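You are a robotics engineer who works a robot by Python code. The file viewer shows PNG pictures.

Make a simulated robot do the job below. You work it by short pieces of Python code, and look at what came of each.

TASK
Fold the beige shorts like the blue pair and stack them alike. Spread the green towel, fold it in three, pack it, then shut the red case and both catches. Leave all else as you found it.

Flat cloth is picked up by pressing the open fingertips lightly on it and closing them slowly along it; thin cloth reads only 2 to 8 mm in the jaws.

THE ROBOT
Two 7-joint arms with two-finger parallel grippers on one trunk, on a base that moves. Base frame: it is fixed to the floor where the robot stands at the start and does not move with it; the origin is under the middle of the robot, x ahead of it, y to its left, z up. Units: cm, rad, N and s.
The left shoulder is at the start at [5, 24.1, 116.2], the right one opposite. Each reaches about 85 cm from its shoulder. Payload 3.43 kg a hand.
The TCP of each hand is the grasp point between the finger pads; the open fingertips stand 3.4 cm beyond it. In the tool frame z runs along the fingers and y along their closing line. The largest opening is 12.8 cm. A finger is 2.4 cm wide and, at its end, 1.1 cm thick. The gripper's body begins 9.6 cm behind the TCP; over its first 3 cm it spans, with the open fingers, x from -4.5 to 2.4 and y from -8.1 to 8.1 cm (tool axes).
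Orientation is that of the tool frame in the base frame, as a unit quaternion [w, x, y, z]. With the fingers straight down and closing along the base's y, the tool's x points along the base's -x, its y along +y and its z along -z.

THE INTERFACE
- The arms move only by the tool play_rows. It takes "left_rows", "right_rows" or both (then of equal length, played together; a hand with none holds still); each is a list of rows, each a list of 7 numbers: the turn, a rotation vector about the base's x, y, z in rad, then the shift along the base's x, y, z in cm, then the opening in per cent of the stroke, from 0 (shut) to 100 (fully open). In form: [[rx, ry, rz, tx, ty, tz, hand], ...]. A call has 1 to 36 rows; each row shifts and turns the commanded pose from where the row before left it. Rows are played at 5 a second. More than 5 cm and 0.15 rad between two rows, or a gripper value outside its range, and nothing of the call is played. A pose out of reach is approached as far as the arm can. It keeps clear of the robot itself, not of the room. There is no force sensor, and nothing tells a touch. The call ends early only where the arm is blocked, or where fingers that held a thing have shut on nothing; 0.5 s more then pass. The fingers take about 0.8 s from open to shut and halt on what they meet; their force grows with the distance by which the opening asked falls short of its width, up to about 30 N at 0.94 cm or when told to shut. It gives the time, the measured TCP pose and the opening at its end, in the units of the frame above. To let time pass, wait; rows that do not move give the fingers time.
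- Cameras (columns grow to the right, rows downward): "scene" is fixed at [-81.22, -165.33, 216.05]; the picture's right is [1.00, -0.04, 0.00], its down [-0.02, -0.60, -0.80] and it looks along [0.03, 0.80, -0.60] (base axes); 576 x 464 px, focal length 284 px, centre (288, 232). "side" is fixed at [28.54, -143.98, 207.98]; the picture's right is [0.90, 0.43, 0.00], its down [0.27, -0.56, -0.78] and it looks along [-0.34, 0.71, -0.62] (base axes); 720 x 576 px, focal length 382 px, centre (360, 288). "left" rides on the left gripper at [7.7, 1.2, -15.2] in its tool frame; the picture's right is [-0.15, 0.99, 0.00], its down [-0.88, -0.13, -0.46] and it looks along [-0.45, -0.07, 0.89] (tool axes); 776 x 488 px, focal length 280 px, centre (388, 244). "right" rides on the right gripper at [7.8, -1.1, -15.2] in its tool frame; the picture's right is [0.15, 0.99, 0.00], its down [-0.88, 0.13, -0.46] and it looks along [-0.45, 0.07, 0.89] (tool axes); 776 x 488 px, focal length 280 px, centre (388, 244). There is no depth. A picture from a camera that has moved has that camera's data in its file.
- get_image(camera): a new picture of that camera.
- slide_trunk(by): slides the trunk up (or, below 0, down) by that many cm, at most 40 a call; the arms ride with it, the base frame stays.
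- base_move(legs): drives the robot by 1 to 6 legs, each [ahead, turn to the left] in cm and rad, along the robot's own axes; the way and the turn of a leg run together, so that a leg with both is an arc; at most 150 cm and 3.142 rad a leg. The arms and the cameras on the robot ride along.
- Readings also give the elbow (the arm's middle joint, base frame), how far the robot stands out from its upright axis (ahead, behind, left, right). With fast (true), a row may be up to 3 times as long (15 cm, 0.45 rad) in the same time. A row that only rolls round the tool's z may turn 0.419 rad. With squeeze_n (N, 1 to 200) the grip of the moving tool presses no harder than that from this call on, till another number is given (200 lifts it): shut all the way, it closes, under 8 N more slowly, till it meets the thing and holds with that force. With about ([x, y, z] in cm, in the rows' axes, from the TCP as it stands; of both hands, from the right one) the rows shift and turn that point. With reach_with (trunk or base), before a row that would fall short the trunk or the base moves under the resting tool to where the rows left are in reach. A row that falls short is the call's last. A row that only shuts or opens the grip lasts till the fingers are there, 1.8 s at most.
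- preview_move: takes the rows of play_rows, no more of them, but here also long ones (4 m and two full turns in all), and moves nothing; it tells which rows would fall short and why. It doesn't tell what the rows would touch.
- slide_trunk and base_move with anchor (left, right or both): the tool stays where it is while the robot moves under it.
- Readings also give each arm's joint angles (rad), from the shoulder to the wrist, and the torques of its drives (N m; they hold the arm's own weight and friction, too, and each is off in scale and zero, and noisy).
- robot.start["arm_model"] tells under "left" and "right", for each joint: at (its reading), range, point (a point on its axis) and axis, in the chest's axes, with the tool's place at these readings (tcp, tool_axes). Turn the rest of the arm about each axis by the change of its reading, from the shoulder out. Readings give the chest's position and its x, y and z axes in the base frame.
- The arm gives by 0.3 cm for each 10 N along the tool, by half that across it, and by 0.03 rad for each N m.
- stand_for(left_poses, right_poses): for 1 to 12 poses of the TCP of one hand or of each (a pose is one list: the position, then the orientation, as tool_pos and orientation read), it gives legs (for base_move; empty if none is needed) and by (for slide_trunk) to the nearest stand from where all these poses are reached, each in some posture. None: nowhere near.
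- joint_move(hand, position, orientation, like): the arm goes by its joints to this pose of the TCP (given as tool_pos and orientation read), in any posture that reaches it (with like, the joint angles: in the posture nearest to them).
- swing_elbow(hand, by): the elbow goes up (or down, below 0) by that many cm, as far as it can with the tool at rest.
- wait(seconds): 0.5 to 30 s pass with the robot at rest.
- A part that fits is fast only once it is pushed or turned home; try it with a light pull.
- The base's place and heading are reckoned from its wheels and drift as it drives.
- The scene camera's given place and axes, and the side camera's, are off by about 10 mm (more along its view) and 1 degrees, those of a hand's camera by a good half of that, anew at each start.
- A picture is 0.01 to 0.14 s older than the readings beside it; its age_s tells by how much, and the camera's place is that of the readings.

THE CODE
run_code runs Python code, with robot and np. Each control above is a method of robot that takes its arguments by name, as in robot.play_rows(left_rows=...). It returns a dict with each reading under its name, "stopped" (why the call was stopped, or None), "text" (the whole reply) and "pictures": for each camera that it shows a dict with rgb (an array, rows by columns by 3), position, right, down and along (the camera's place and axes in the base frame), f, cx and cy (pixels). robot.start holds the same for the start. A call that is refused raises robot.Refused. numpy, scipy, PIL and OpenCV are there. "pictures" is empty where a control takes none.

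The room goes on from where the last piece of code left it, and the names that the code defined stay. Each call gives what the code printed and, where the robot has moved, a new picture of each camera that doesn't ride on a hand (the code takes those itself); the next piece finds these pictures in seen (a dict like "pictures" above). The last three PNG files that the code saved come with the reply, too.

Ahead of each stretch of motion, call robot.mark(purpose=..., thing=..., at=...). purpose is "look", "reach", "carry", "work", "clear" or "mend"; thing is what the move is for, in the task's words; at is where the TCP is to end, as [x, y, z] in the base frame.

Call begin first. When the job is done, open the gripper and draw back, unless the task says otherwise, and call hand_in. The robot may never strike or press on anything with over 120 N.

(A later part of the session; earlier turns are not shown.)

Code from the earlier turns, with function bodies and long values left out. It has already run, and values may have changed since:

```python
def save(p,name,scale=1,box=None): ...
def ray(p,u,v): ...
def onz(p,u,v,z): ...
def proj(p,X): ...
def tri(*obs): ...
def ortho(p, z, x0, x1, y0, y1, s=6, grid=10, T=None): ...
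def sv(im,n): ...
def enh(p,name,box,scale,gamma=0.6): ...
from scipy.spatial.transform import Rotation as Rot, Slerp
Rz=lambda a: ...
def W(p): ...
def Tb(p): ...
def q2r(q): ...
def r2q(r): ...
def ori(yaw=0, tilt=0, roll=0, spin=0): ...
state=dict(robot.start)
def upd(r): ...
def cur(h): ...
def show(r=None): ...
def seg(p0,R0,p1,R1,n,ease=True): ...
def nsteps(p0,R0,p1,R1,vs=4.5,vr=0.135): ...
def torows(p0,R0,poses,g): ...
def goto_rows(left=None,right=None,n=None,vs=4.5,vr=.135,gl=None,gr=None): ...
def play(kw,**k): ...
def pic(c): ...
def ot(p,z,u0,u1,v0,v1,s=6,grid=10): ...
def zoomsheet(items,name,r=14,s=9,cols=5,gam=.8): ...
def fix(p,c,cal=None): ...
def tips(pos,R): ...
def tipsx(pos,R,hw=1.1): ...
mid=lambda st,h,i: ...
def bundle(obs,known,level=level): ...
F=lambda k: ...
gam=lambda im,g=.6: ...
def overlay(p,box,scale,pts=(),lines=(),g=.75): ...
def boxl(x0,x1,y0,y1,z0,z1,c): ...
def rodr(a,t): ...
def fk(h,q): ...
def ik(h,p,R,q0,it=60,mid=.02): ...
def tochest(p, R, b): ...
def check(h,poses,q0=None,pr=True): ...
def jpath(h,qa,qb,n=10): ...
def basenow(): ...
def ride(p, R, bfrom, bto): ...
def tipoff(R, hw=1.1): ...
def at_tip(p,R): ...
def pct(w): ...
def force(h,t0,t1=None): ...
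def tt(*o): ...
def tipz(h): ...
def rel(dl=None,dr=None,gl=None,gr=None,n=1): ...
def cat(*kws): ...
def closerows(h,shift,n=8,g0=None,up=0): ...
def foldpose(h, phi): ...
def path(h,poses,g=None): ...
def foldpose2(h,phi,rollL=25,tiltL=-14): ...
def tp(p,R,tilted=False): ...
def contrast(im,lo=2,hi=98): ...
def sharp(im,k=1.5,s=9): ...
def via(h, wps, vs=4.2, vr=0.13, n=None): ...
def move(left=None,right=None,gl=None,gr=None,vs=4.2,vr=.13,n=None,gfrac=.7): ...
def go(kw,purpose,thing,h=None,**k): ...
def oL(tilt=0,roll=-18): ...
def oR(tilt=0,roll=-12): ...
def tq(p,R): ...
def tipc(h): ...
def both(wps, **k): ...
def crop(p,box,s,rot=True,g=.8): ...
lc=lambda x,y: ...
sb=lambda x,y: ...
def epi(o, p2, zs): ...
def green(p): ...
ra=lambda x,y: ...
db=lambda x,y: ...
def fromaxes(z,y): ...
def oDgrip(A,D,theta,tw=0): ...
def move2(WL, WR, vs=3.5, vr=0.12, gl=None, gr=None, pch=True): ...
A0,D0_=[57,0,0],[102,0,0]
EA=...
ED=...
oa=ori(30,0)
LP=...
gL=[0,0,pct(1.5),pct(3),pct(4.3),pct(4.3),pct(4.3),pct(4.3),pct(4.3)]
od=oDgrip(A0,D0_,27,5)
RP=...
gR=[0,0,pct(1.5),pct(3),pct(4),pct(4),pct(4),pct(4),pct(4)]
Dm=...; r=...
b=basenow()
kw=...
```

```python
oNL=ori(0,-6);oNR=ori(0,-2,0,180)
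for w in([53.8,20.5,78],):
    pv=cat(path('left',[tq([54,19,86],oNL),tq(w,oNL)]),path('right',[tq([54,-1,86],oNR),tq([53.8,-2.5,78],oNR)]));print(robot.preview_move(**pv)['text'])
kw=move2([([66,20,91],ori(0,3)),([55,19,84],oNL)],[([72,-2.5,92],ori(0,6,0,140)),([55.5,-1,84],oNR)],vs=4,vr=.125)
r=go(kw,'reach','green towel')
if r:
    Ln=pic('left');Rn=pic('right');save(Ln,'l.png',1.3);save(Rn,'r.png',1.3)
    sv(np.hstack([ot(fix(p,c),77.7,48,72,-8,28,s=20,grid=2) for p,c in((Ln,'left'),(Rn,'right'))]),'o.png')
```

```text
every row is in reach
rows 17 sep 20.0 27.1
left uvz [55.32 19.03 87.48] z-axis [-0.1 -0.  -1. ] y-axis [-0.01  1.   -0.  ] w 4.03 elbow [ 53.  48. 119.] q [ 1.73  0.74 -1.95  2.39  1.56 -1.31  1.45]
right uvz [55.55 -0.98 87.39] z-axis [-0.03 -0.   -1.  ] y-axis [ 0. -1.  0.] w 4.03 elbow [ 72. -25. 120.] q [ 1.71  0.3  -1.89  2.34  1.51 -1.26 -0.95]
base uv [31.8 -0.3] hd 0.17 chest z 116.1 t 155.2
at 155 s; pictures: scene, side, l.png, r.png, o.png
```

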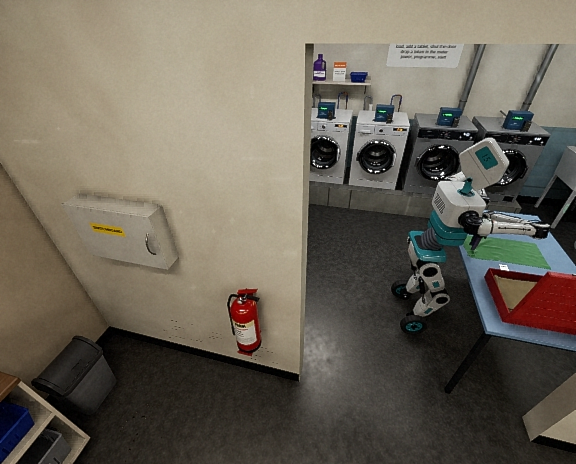

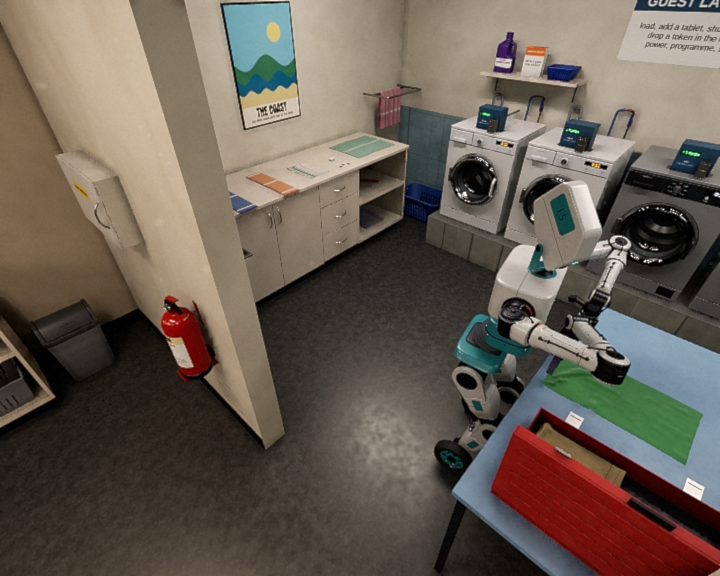

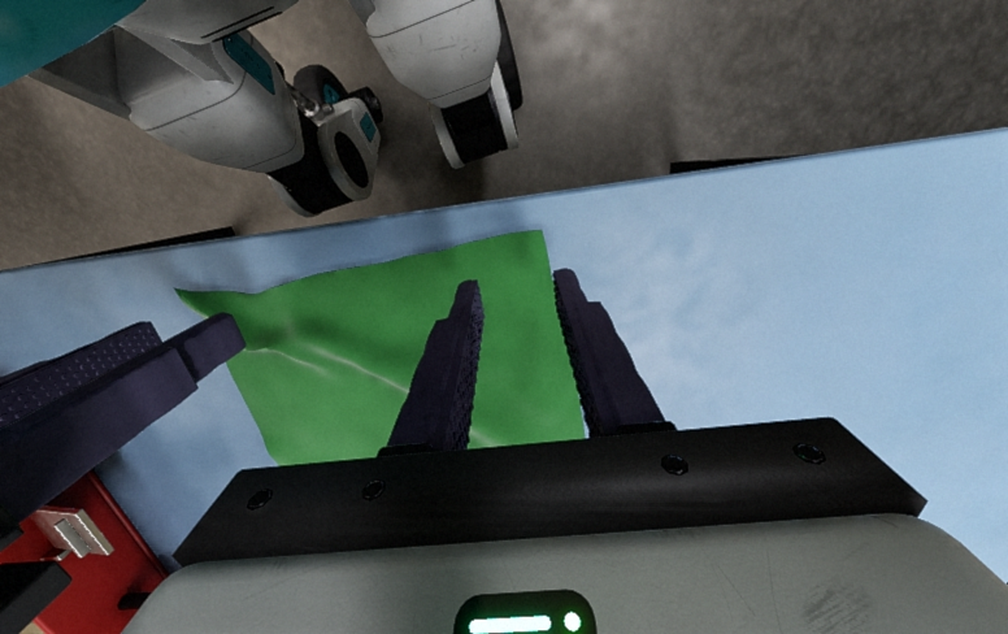

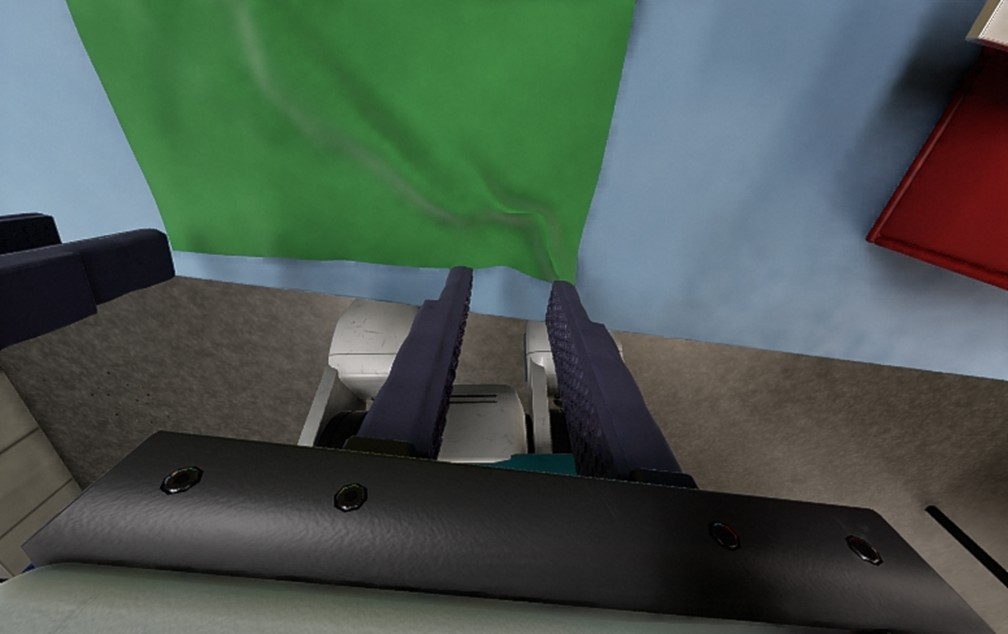

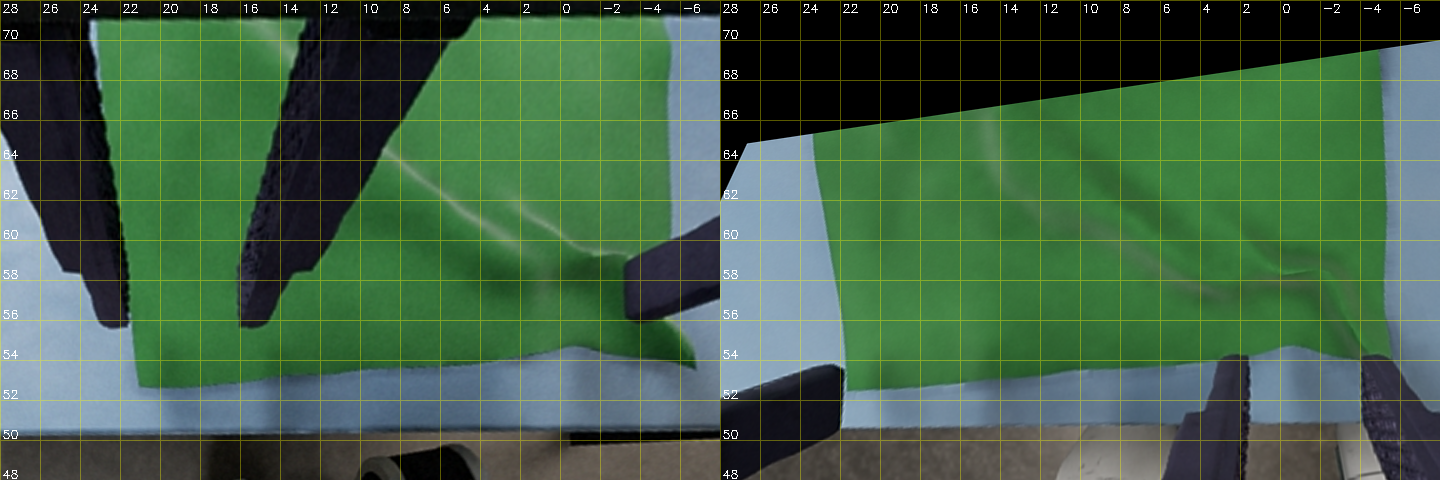

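```python
kw=move2([([53.9,18.6,79.9],oNL)],[([55.6,-2.1,80.2],oNR)],gl=pct(3.2),gr=pct(3.2),vs=2.5)
r=go(kw,'work','green towel')
T0={h:np.array(state[h+'_joint torques']) for h in('left','right')}
zl,zr=tipz('left')[2],tipz('right')[2]
kw=cat(rel([0,0,77.85-zl],[0,0,77.95-zr],n=3),rel([0,2.1,0],[-1.6,-.3,0],n=5))
robot.mark(purpose='work',thing='green towel',at=W([54,-2.4,81.4]).tolist())
r=play(kw);show(r)
for h in('left','right'): print(h,tipz(h),force(h,T0[h]))
Ln=pic('left');Rn=pic('right');save(Ln,'l.png',1.3);save(Rn,'r.png',1.3)
sv(np.hstack([ot(fix(p,c),77.7,48,72,-8,28,s=20,grid=2) for p,c in((Ln,'left'),(Rn,'right'))]),'o.png')
```

```text
rows 3 sep 20.2 20.8
left uvz [54.25 18.6  83.24] z-axis [-0.11  0.   -0.99] y-axis [0. 1. 0.] w 3.23 elbow [ 54.  47. 116.] q [ 1.62  0.7  -2.02  2.37  1.41 -1.26  1.5 ]
right uvz [55.72 -2.12 83.55] z-axis [-0.04  0.01 -1.  ] y-axis [ 0.   -1.   -0.01] w 3.23 elbow [ 72. -26. 117.] q [ 1.64  0.33 -1.99  2.33  1.36 -1.21 -0.95]
base uv [31.8 -0.3] hd 0.17 chest z 116.1 t 156.3
left uvz [54.32 20.41 81.64] z-axis [-0.1  -0.   -0.99] y-axis [ 0.01  1.   -0.  ] w 3.2 elbow [ 52.  48. 116.] q [ 1.6   0.76 -2.08  2.36  1.34 -1.23  1.44]
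right uvz [54.26 -2.25 81.64] z-axis [-0.03  0.01 -1.  ] y-axis [ 0.   -1.   -0.01] w 3.2 elbow [ 72. -25. 116.] q [ 1.58  0.29 -2.04  2.34  1.27 -1.21 -0.88]
base uv [31.8 -0.3] hd 0.17 chest z 116.31 t 158.4
left [55.06 20.39 78.14] [-0.7  5.9 -5.6]
right [55.25 -2.23 78.21] [-2.8 -0.3 -7.5]
at 158 s; pictures: scene, side, l.png, r.png, o.png
```

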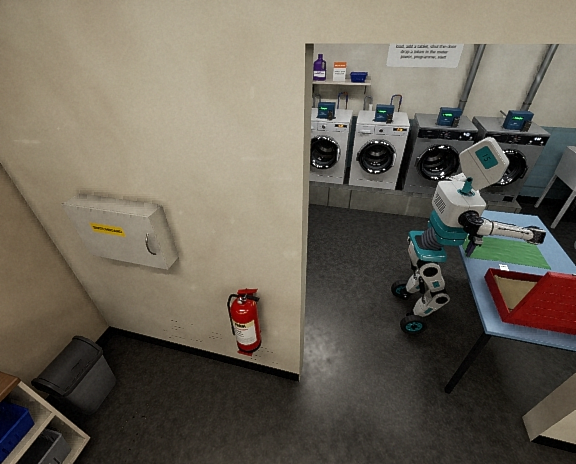

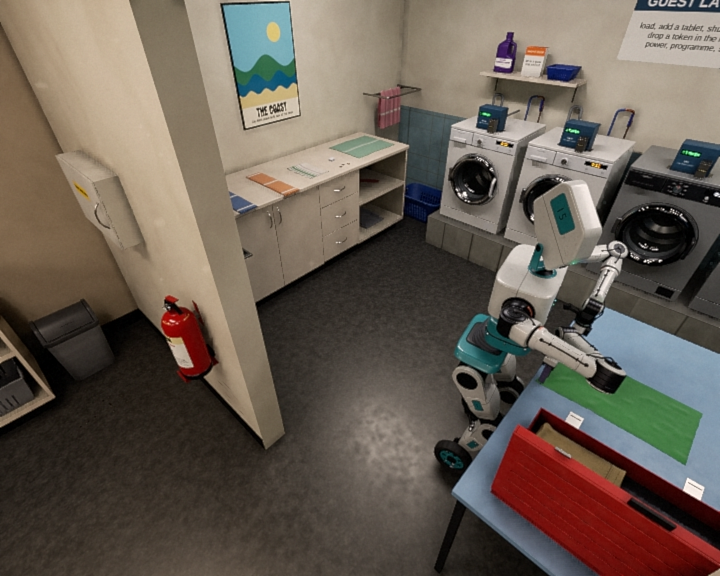

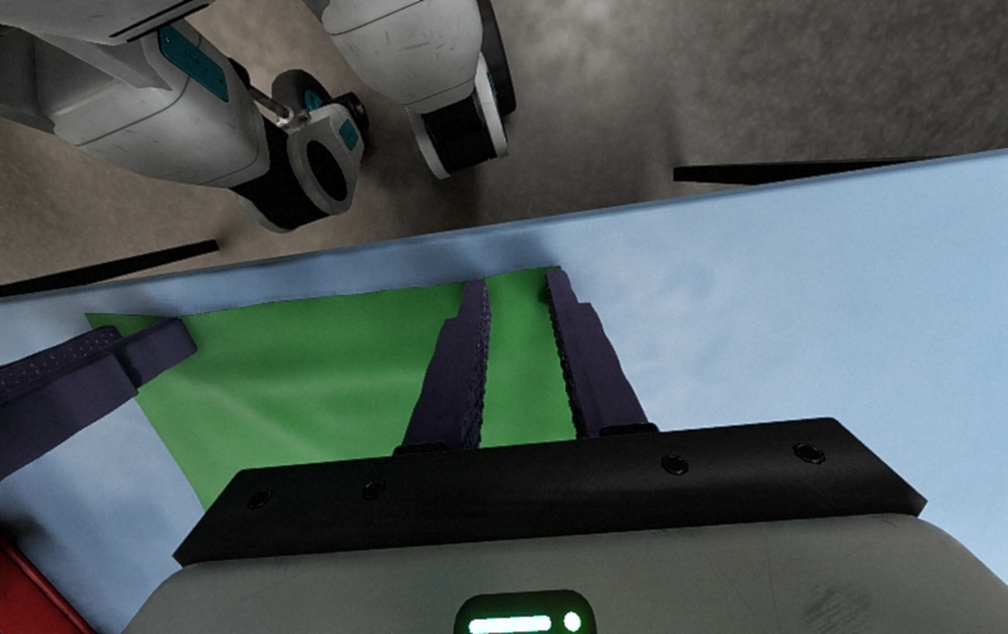

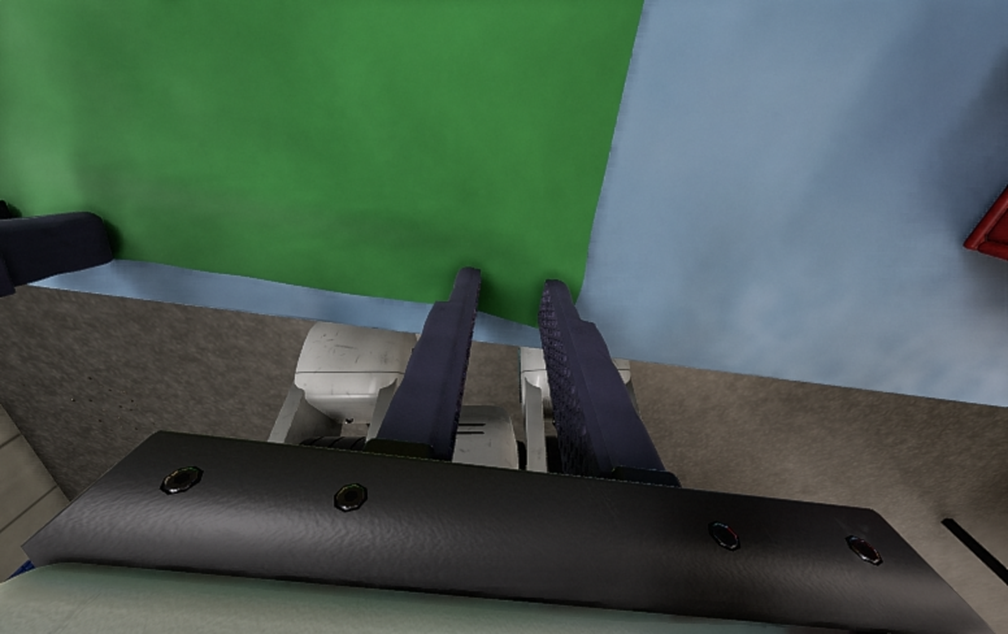

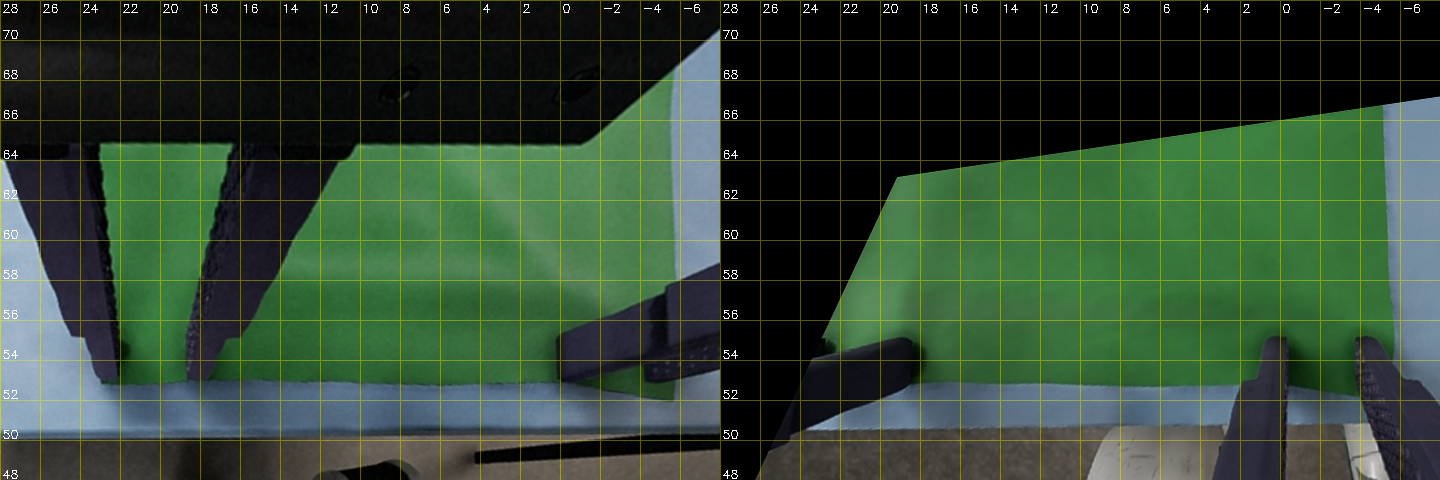

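```python
upd(robot.wait(seconds=1.0))
robot.mark(purpose='reach',thing='green towel',at=(cur('right')[0]+W([0,1.4,0])).tolist())
r=play(cat(closerows('left',[0,-1.6,0],n=7),closerows('right',[0,1.5,0],n=7)));show(r)
enh(pic('left'),'l.png',(238,120,538,340),3,.8);enh(pic('right'),'r.png',(238,120,538,340),3,.8)
cL,cR=tipc('left'),tipc('right');print(cL,cR)
def arc(c,u1,z1,hgt,t0,t1,spin,v1=None,phs=(25,55,90,125,155,180)):
    um=(c[0]+u1)/2;rr=(u1-c[0])/2;out=[];v1=c[1] if v1 is None else v1
    for p in phs:
        a=np.radians(p);s=p/180
        out.append(([um-rr*np.cos(a),c[1]+(v1-c[1])*s,c[2]+(z1-c[2])*s+hgt*np.sin(a)],ori(0,t0+(t1-t0)*s**1.5,0,spin)))
    return out
if min(state['left_gripper_width'],state['right_gripper_width'])>.12:
    kw=move2(arc(cL,82.6,80.2,10.5,-6,-16,0),arc(cR,82.6,80.2,10.5,-2,-22,180),vs=2.6,pch=False)
    r=go(kw,'work','green towel')
    Lo=pic('left');Ro=pic('right');save(Lo,'l2.png',1.3);save(Ro,'r2.png',1.3)
    sv(crop(pic('side'),(560,340,720,470),7,False,.7),'b.png')
```

```text
left uvz [54.34 19.08 81.63] z-axis [-0.1   0.01 -0.99] y-axis [-0.    1.    0.01] w 0.25 elbow [ 54.  47. 116.] q [ 1.59  0.7  -2.06  2.35  1.34 -1.24  1.5 ]
right uvz [54.16 -0.9  81.64] z-axis [-0.03  0.   -1.  ] y-axis [ 0. -1. -0.] w 0.0 elbow [ 72. -24. 115.] q [ 1.57  0.24 -2.02  2.3   1.29 -1.22 -0.88]
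base uv [31.8 -0.3] hd 0.17 chest z 116.31 t 161.1
[53.99 19.11 78.25] [54.04 -0.9  78.24]
at 161 s; pictures: scene, side, l.png, r.png
```

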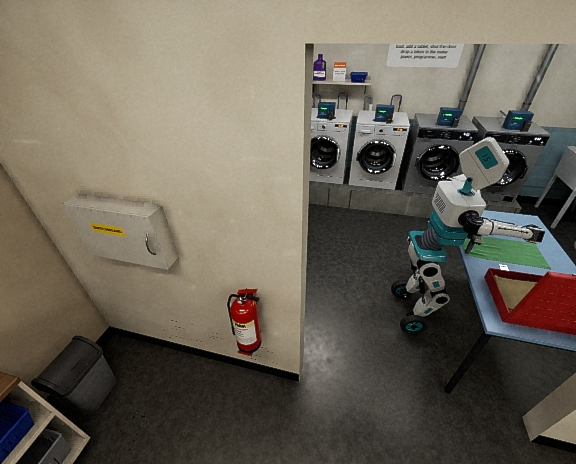

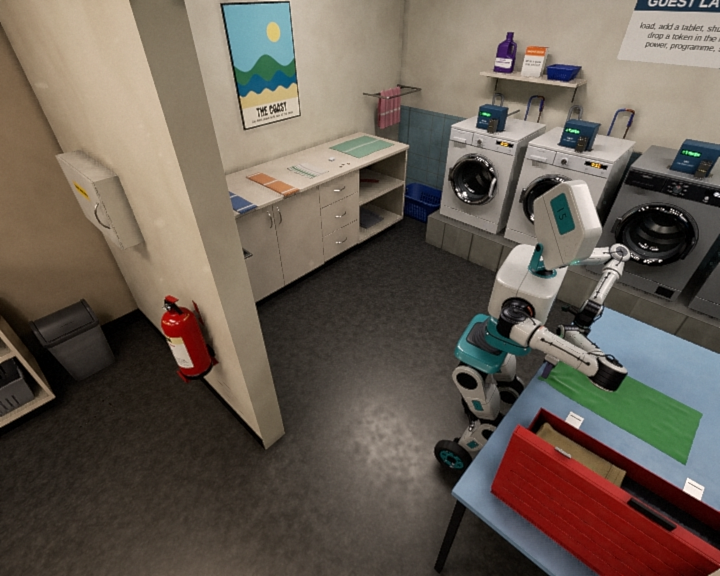

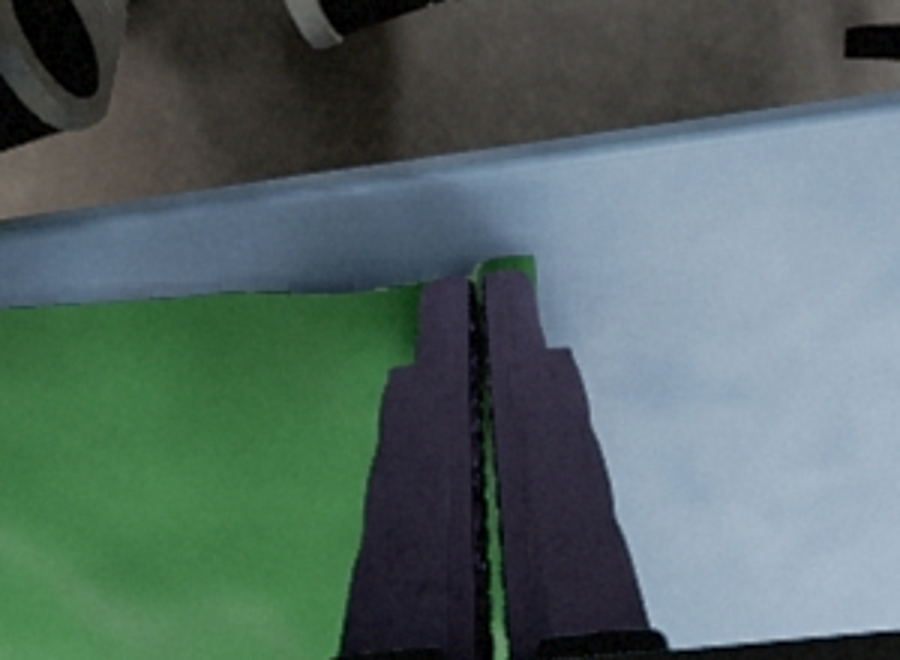

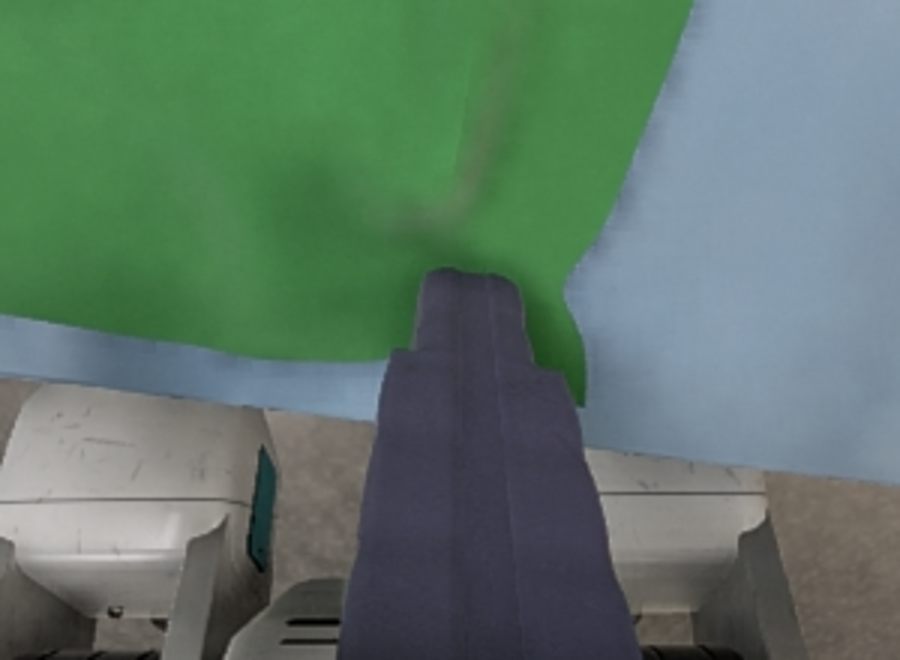

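```python
robot.mark(purpose='mend',thing='green towel',at=W([54.2,-1.7,81.5]).tolist())
kw=cat(rel(None,[0,-2.3,0],n=3),rel(None,[0,0,1.3],n=1),rel(None,[0,1.4,0],gr=pct(4.3),n=3),rel(None,[0,0,0],gr=pct(4.3)))
r=play(kw);show(r)
Rn=pic('right');save(Rn,'r.png',1.3)
sv(ot(fix(Rn,'right'),77.7,48,68,-10,24,s=30,grid=2),'o.png')
```

```text
left uvz [54.34 19.07 81.63] z-axis [-0.1   0.   -0.99] y-axis [-0.  1.  0.] w 0.25 elbow [ 54.  47. 116.] q [ 1.59  0.7  -2.06  2.35  1.34 -1.24  1.5 ]
right uvz [54.13 -1.81 82.75] z-axis [-0.04  0.   -1.  ] y-axis [ 0. -1. -0.] w 4.33 elbow [ 72. -25. 116.] q [ 1.6   0.28 -2.    2.34  1.31 -1.23 -0.88]
base uv [31.8 -0.3] hd 0.17 chest z 116.31 t 162.9
at 163 s; pictures: scene, side, r.png, o.png
```

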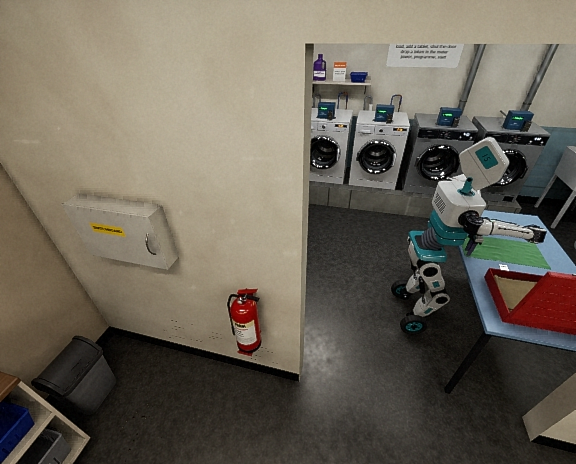

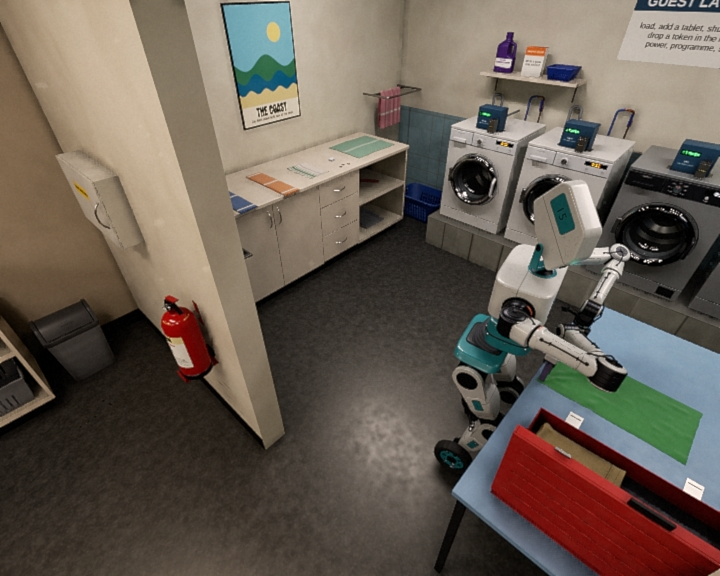

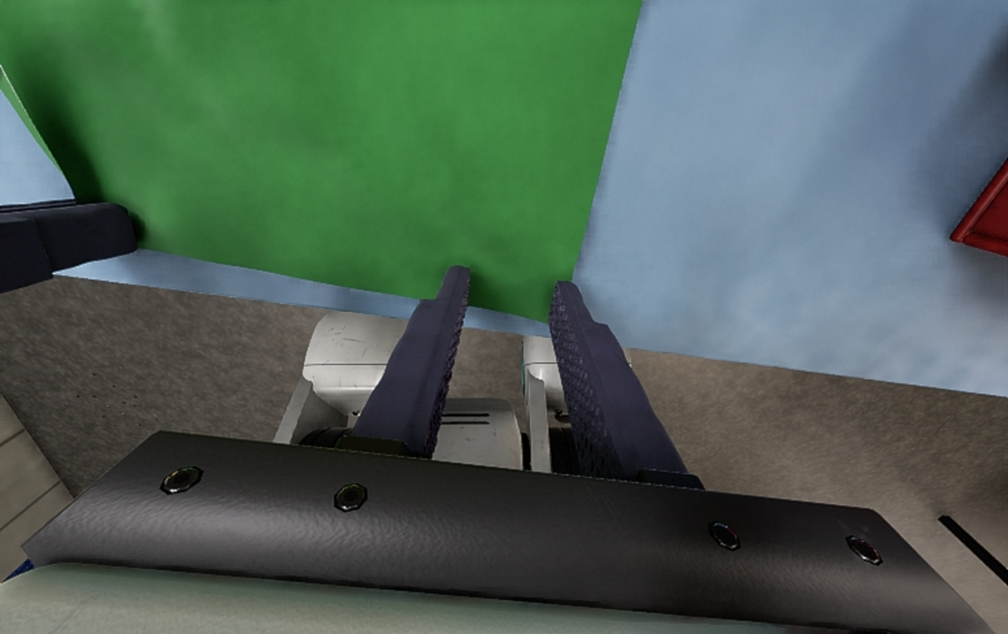

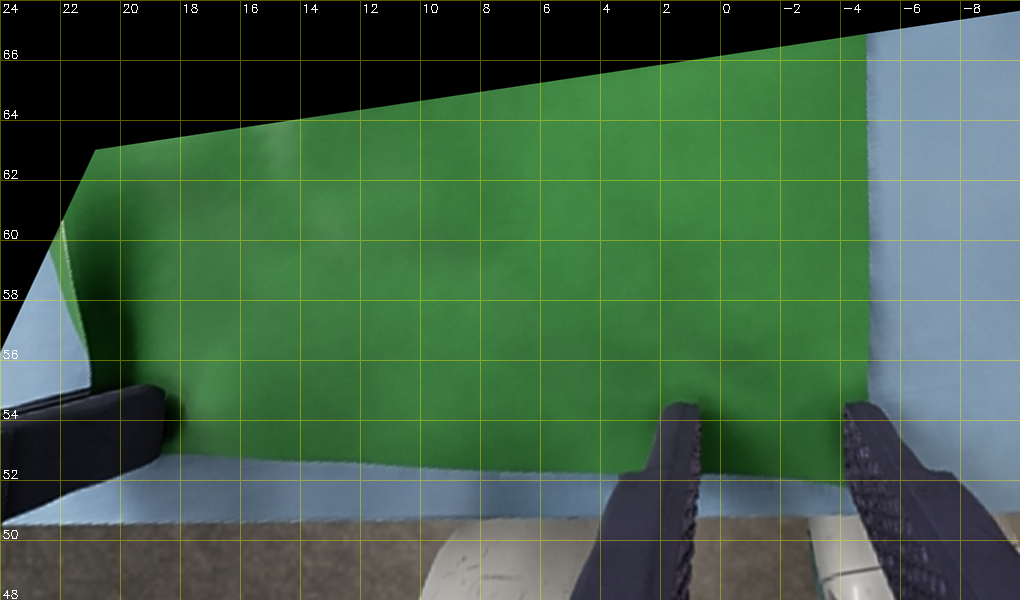

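```python
z=tipz('right')[2]
robot.mark(purpose='mend',thing='green towel',at=W([53.9,.3,81.5]).tolist())
kw=cat(rel(None,[-.3,.4,77.85-z],n=2),{'right_rows':[[0,0,0,0,0,0,pct(4.3)]]},closerows('right',[0,1.7,0],n=11))
r=play(kw);show(r);print(tipz('right'),force('right',T0['right']))
enh(pic('right'),'r.png',(238,120,538,340),3,.8)
```

```text
left uvz [54.33 19.05 81.63] z-axis [-0.1   0.   -0.99] y-axis [-0.  1.  0.] w 0.25 elbow [ 54.  47. 116.] q [ 1.59  0.7  -2.06  2.35  1.34 -1.24  1.5 ]
right uvz [53.9   0.28 81.63] z-axis [-0.04  0.   -1.  ] y-axis [ 0. -1. -0.] w 0.5 elbow [ 72. -22. 115.] q [ 1.56  0.21 -2.    2.26  1.31 -1.23 -0.87]
base uv [31.8 -0.3] hd 0.17 chest z 116.31 t 165.9
[54.88  0.28 78.19] [ -1.4   3.6 -10.8]
at 166 s; pictures: scene, side, r.png
```

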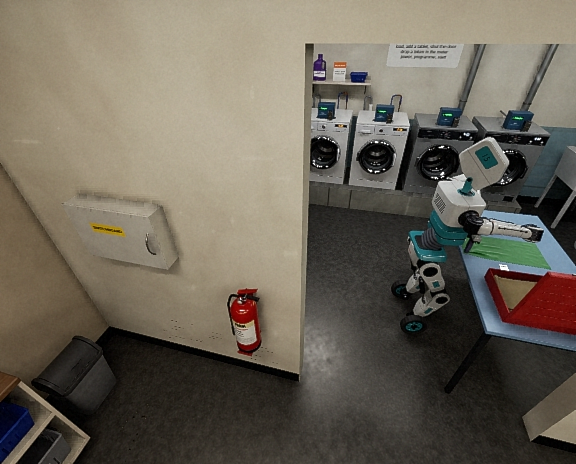

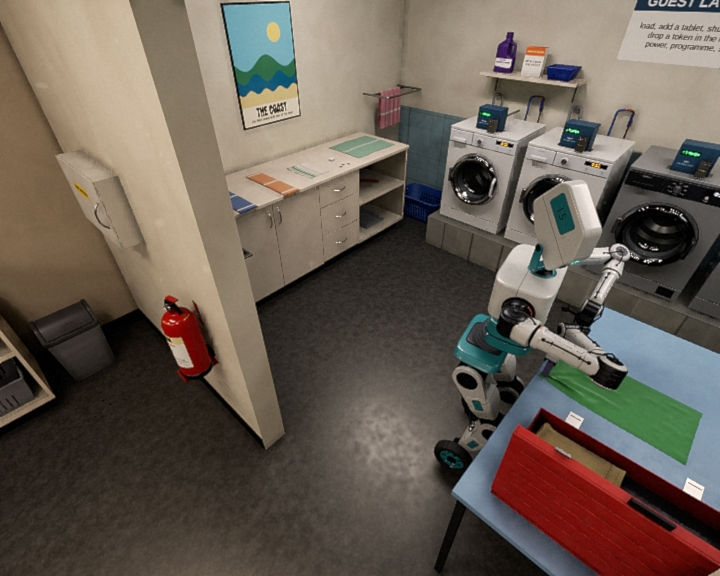

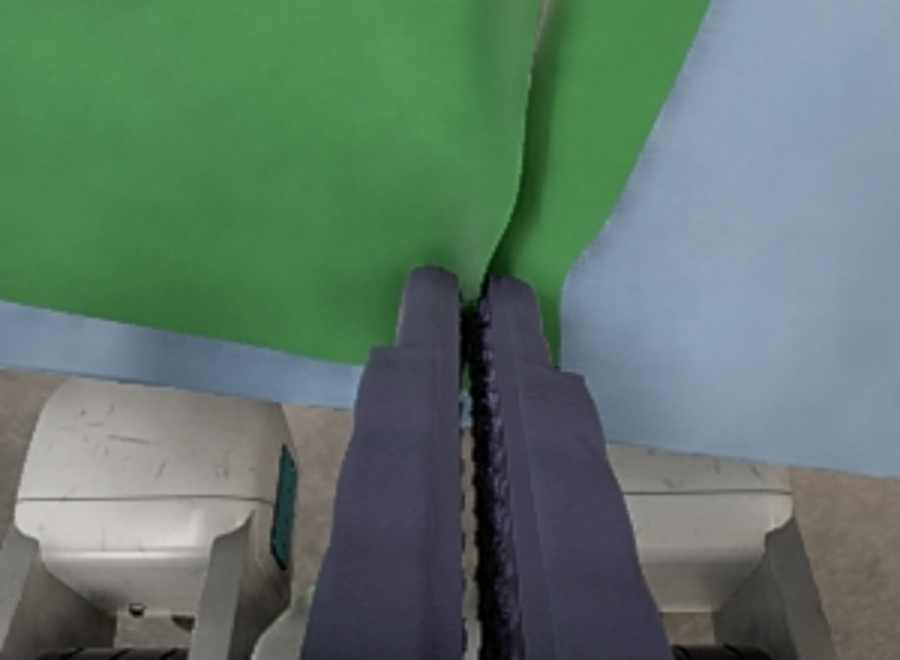

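```python
cL,cR=tipc('left'),tipc('right')
kw=move2(arc(cL,82.6,80.4,10.5,-6,-16,0),arc(cR,82.6,80.4,10.5,-2,-22,180),vs=2.6,pch=False)
r=go(kw,'work','green towel')
if r:
    Lo=pic('left');Ro=pic('right');save(Lo,'l2.png',1.3);save(Ro,'r2.png',1.3)
    sv(crop(pic('side'),(560,340,720,470),7,False,.7),'b.png')
```

```text
rows 18 sep 18.8 18.8
left uvz [83.48 19.06 83.38] z-axis [-0.28  0.   -0.96] y-axis [0. 1. 0.] w 0.25 elbow [ 63.  30. 113.] q [ 1.48  0.07 -1.83  0.7   1.84 -1.59  0.43]
right uvz [83.79  0.43 83.14] z-axis [-0.38 -0.   -0.93] y-axis [ 0. -1.  0.] w 0.25 elbow [ 71. -20. 112.] q [ 1.44  0.12 -1.75  0.76  1.9  -1.61 -2.35]
base uv [31.8 -0.3] hd 0.17 chest z 116.2 t 170.0
at 170 s; pictures: scene, side, l2.png, r2.png, b.png
```

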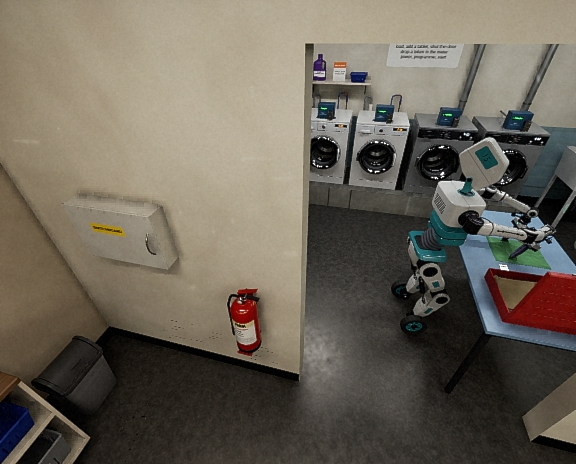

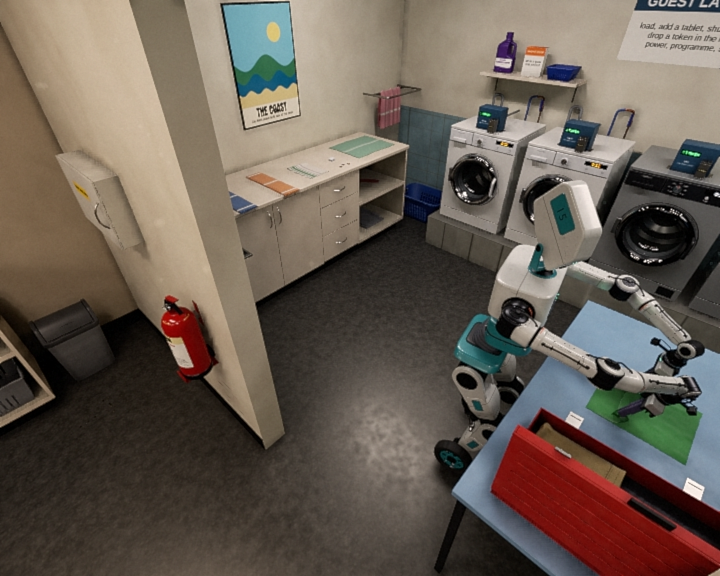

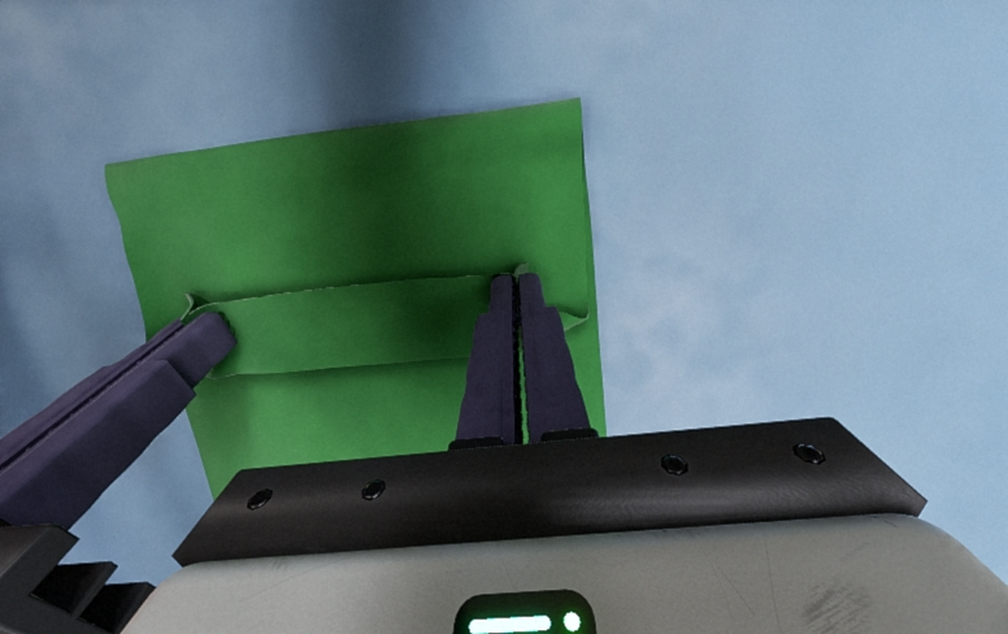

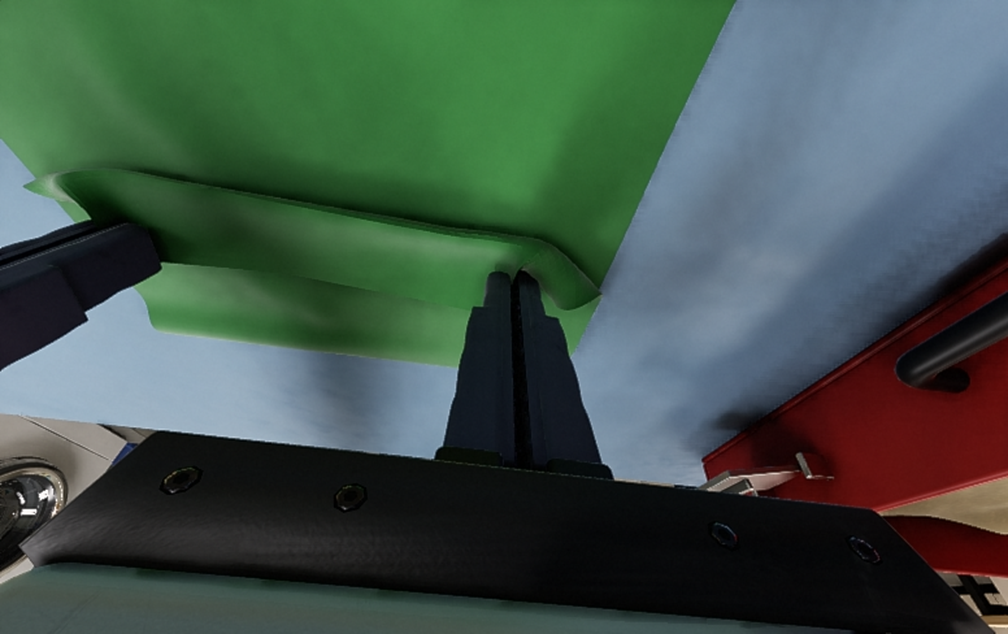

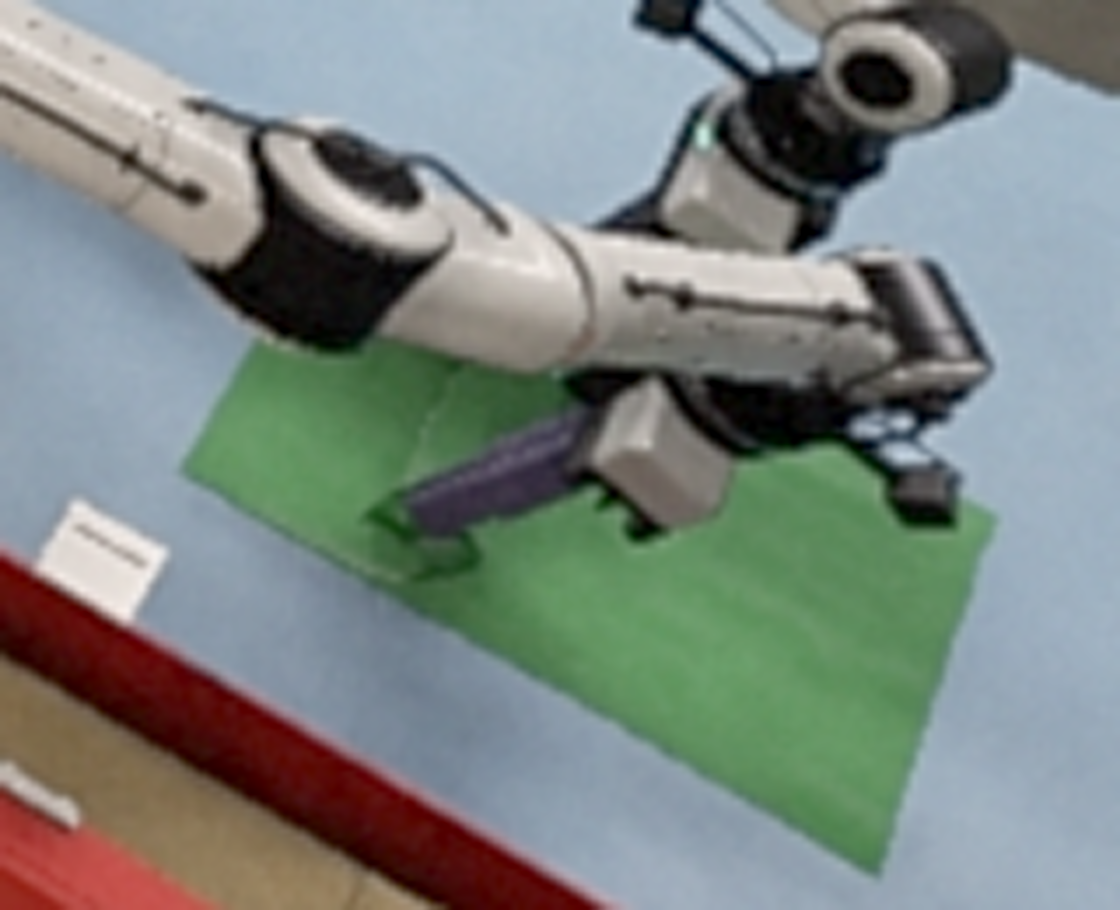

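```python
Do=pic('side')
sv(np.hstack([sharp(ot(fix(p,c),78.2,62,110,-10,28,s=14,grid=2)) for p,c in((Lo,'left'),(Ro,'right'),(Do,'side'))]),'o.png')
FLo,FRo=fix(Lo,'left'),fix(Ro,'right')
print('foldL',tt((FLo,581/1.3,98/1.3),(FRo,153/1.3,330/1.3)))
```

```text
foldL (array([73.11, 23.87, 78.96]), [0.37, 0.37])
at 170 s; pictures: o.png
```

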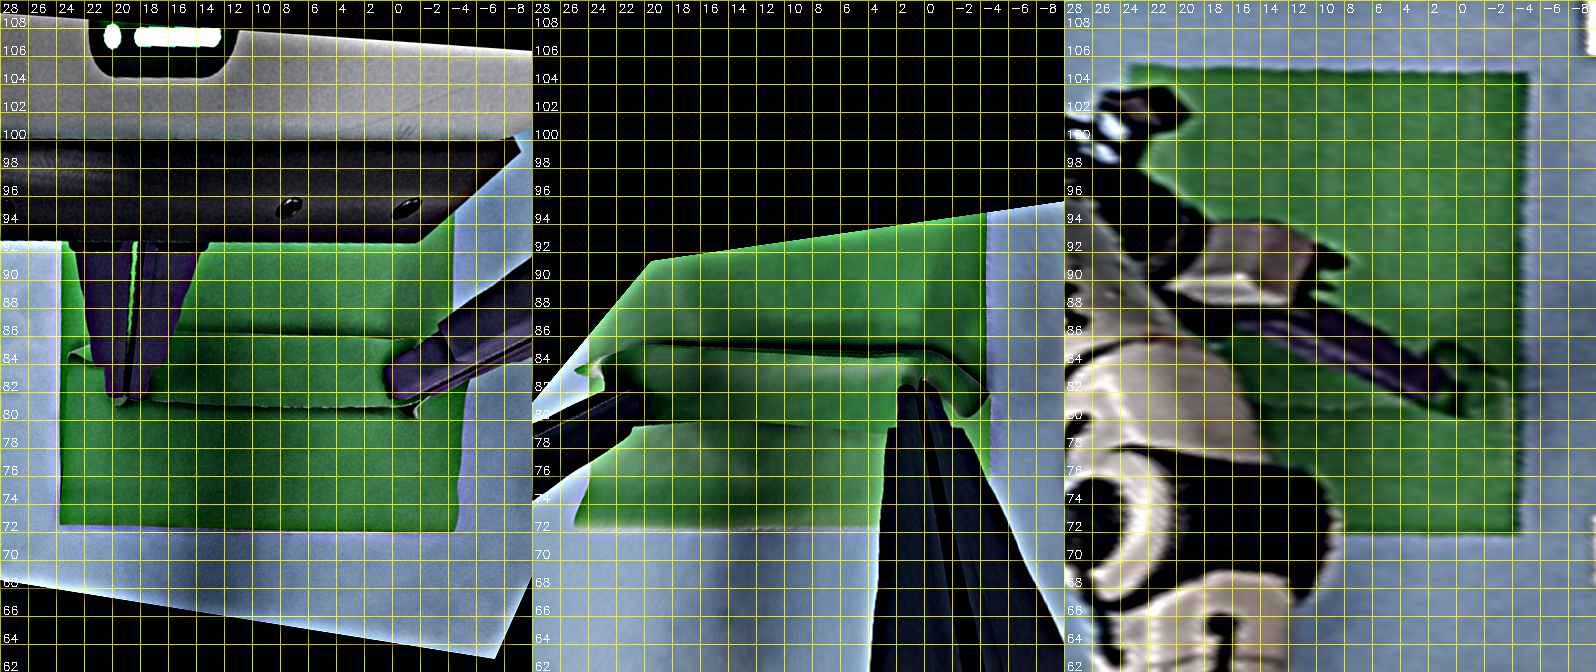

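```python
cL,cR=tipc('left'),tipc('right')
def both2(wps): return ([([u,cL[1],z],ori(0,tl)) for u,z,tl,tr in wps],[([u,cR[1],z],ori(0,tr,0,180)) for u,z,tl,tr in wps])
kw=move2(*both2([(79,85,-15,-20),(73.5,88.5,-15,-19),(69.5,88.8,-16,-19),(74,85.5,-19,-23),(77.8,80.6,-24,-28)]),vs=2.2)
r=go(kw,'mend','green towel')
if r:
    Lo=pic('left');Ro=pic('right');Do=pic('side');save(Lo,'l2.png',1.3);save(Ro,'r2.png',1.3)
    sv(np.hstack([sharp(ot(fix(p,c),78.2,62,110,-10,28,s=14,grid=2)) for p,c in((Lo,'left'),(Ro,'right'),(Do,'side'))]),'o.png')
```

```text
rows 16 sep 18.6 18.6
left uvz [79.2  19.08 83.68] z-axis [-0.41 -0.   -0.91] y-axis [ 0.  1. -0.] w 0.25 elbow [ 63.  32. 113.] q [ 1.49  0.12 -1.86  0.82  1.92 -1.66  0.49]
right uvz [79.41  0.43 83.63] z-axis [-0.47 -0.   -0.88] y-axis [-0. -1.  0.] w 0.25 elbow [ 72. -22. 112.] q [ 1.44  0.19 -1.75  0.95  1.97 -1.62 -2.24]
base uv [31.8 -0.3] hd 0.17 chest z 116.21 t 173.7
at 174 s; pictures: scene, side, l2.png, r2.png, o.png
```

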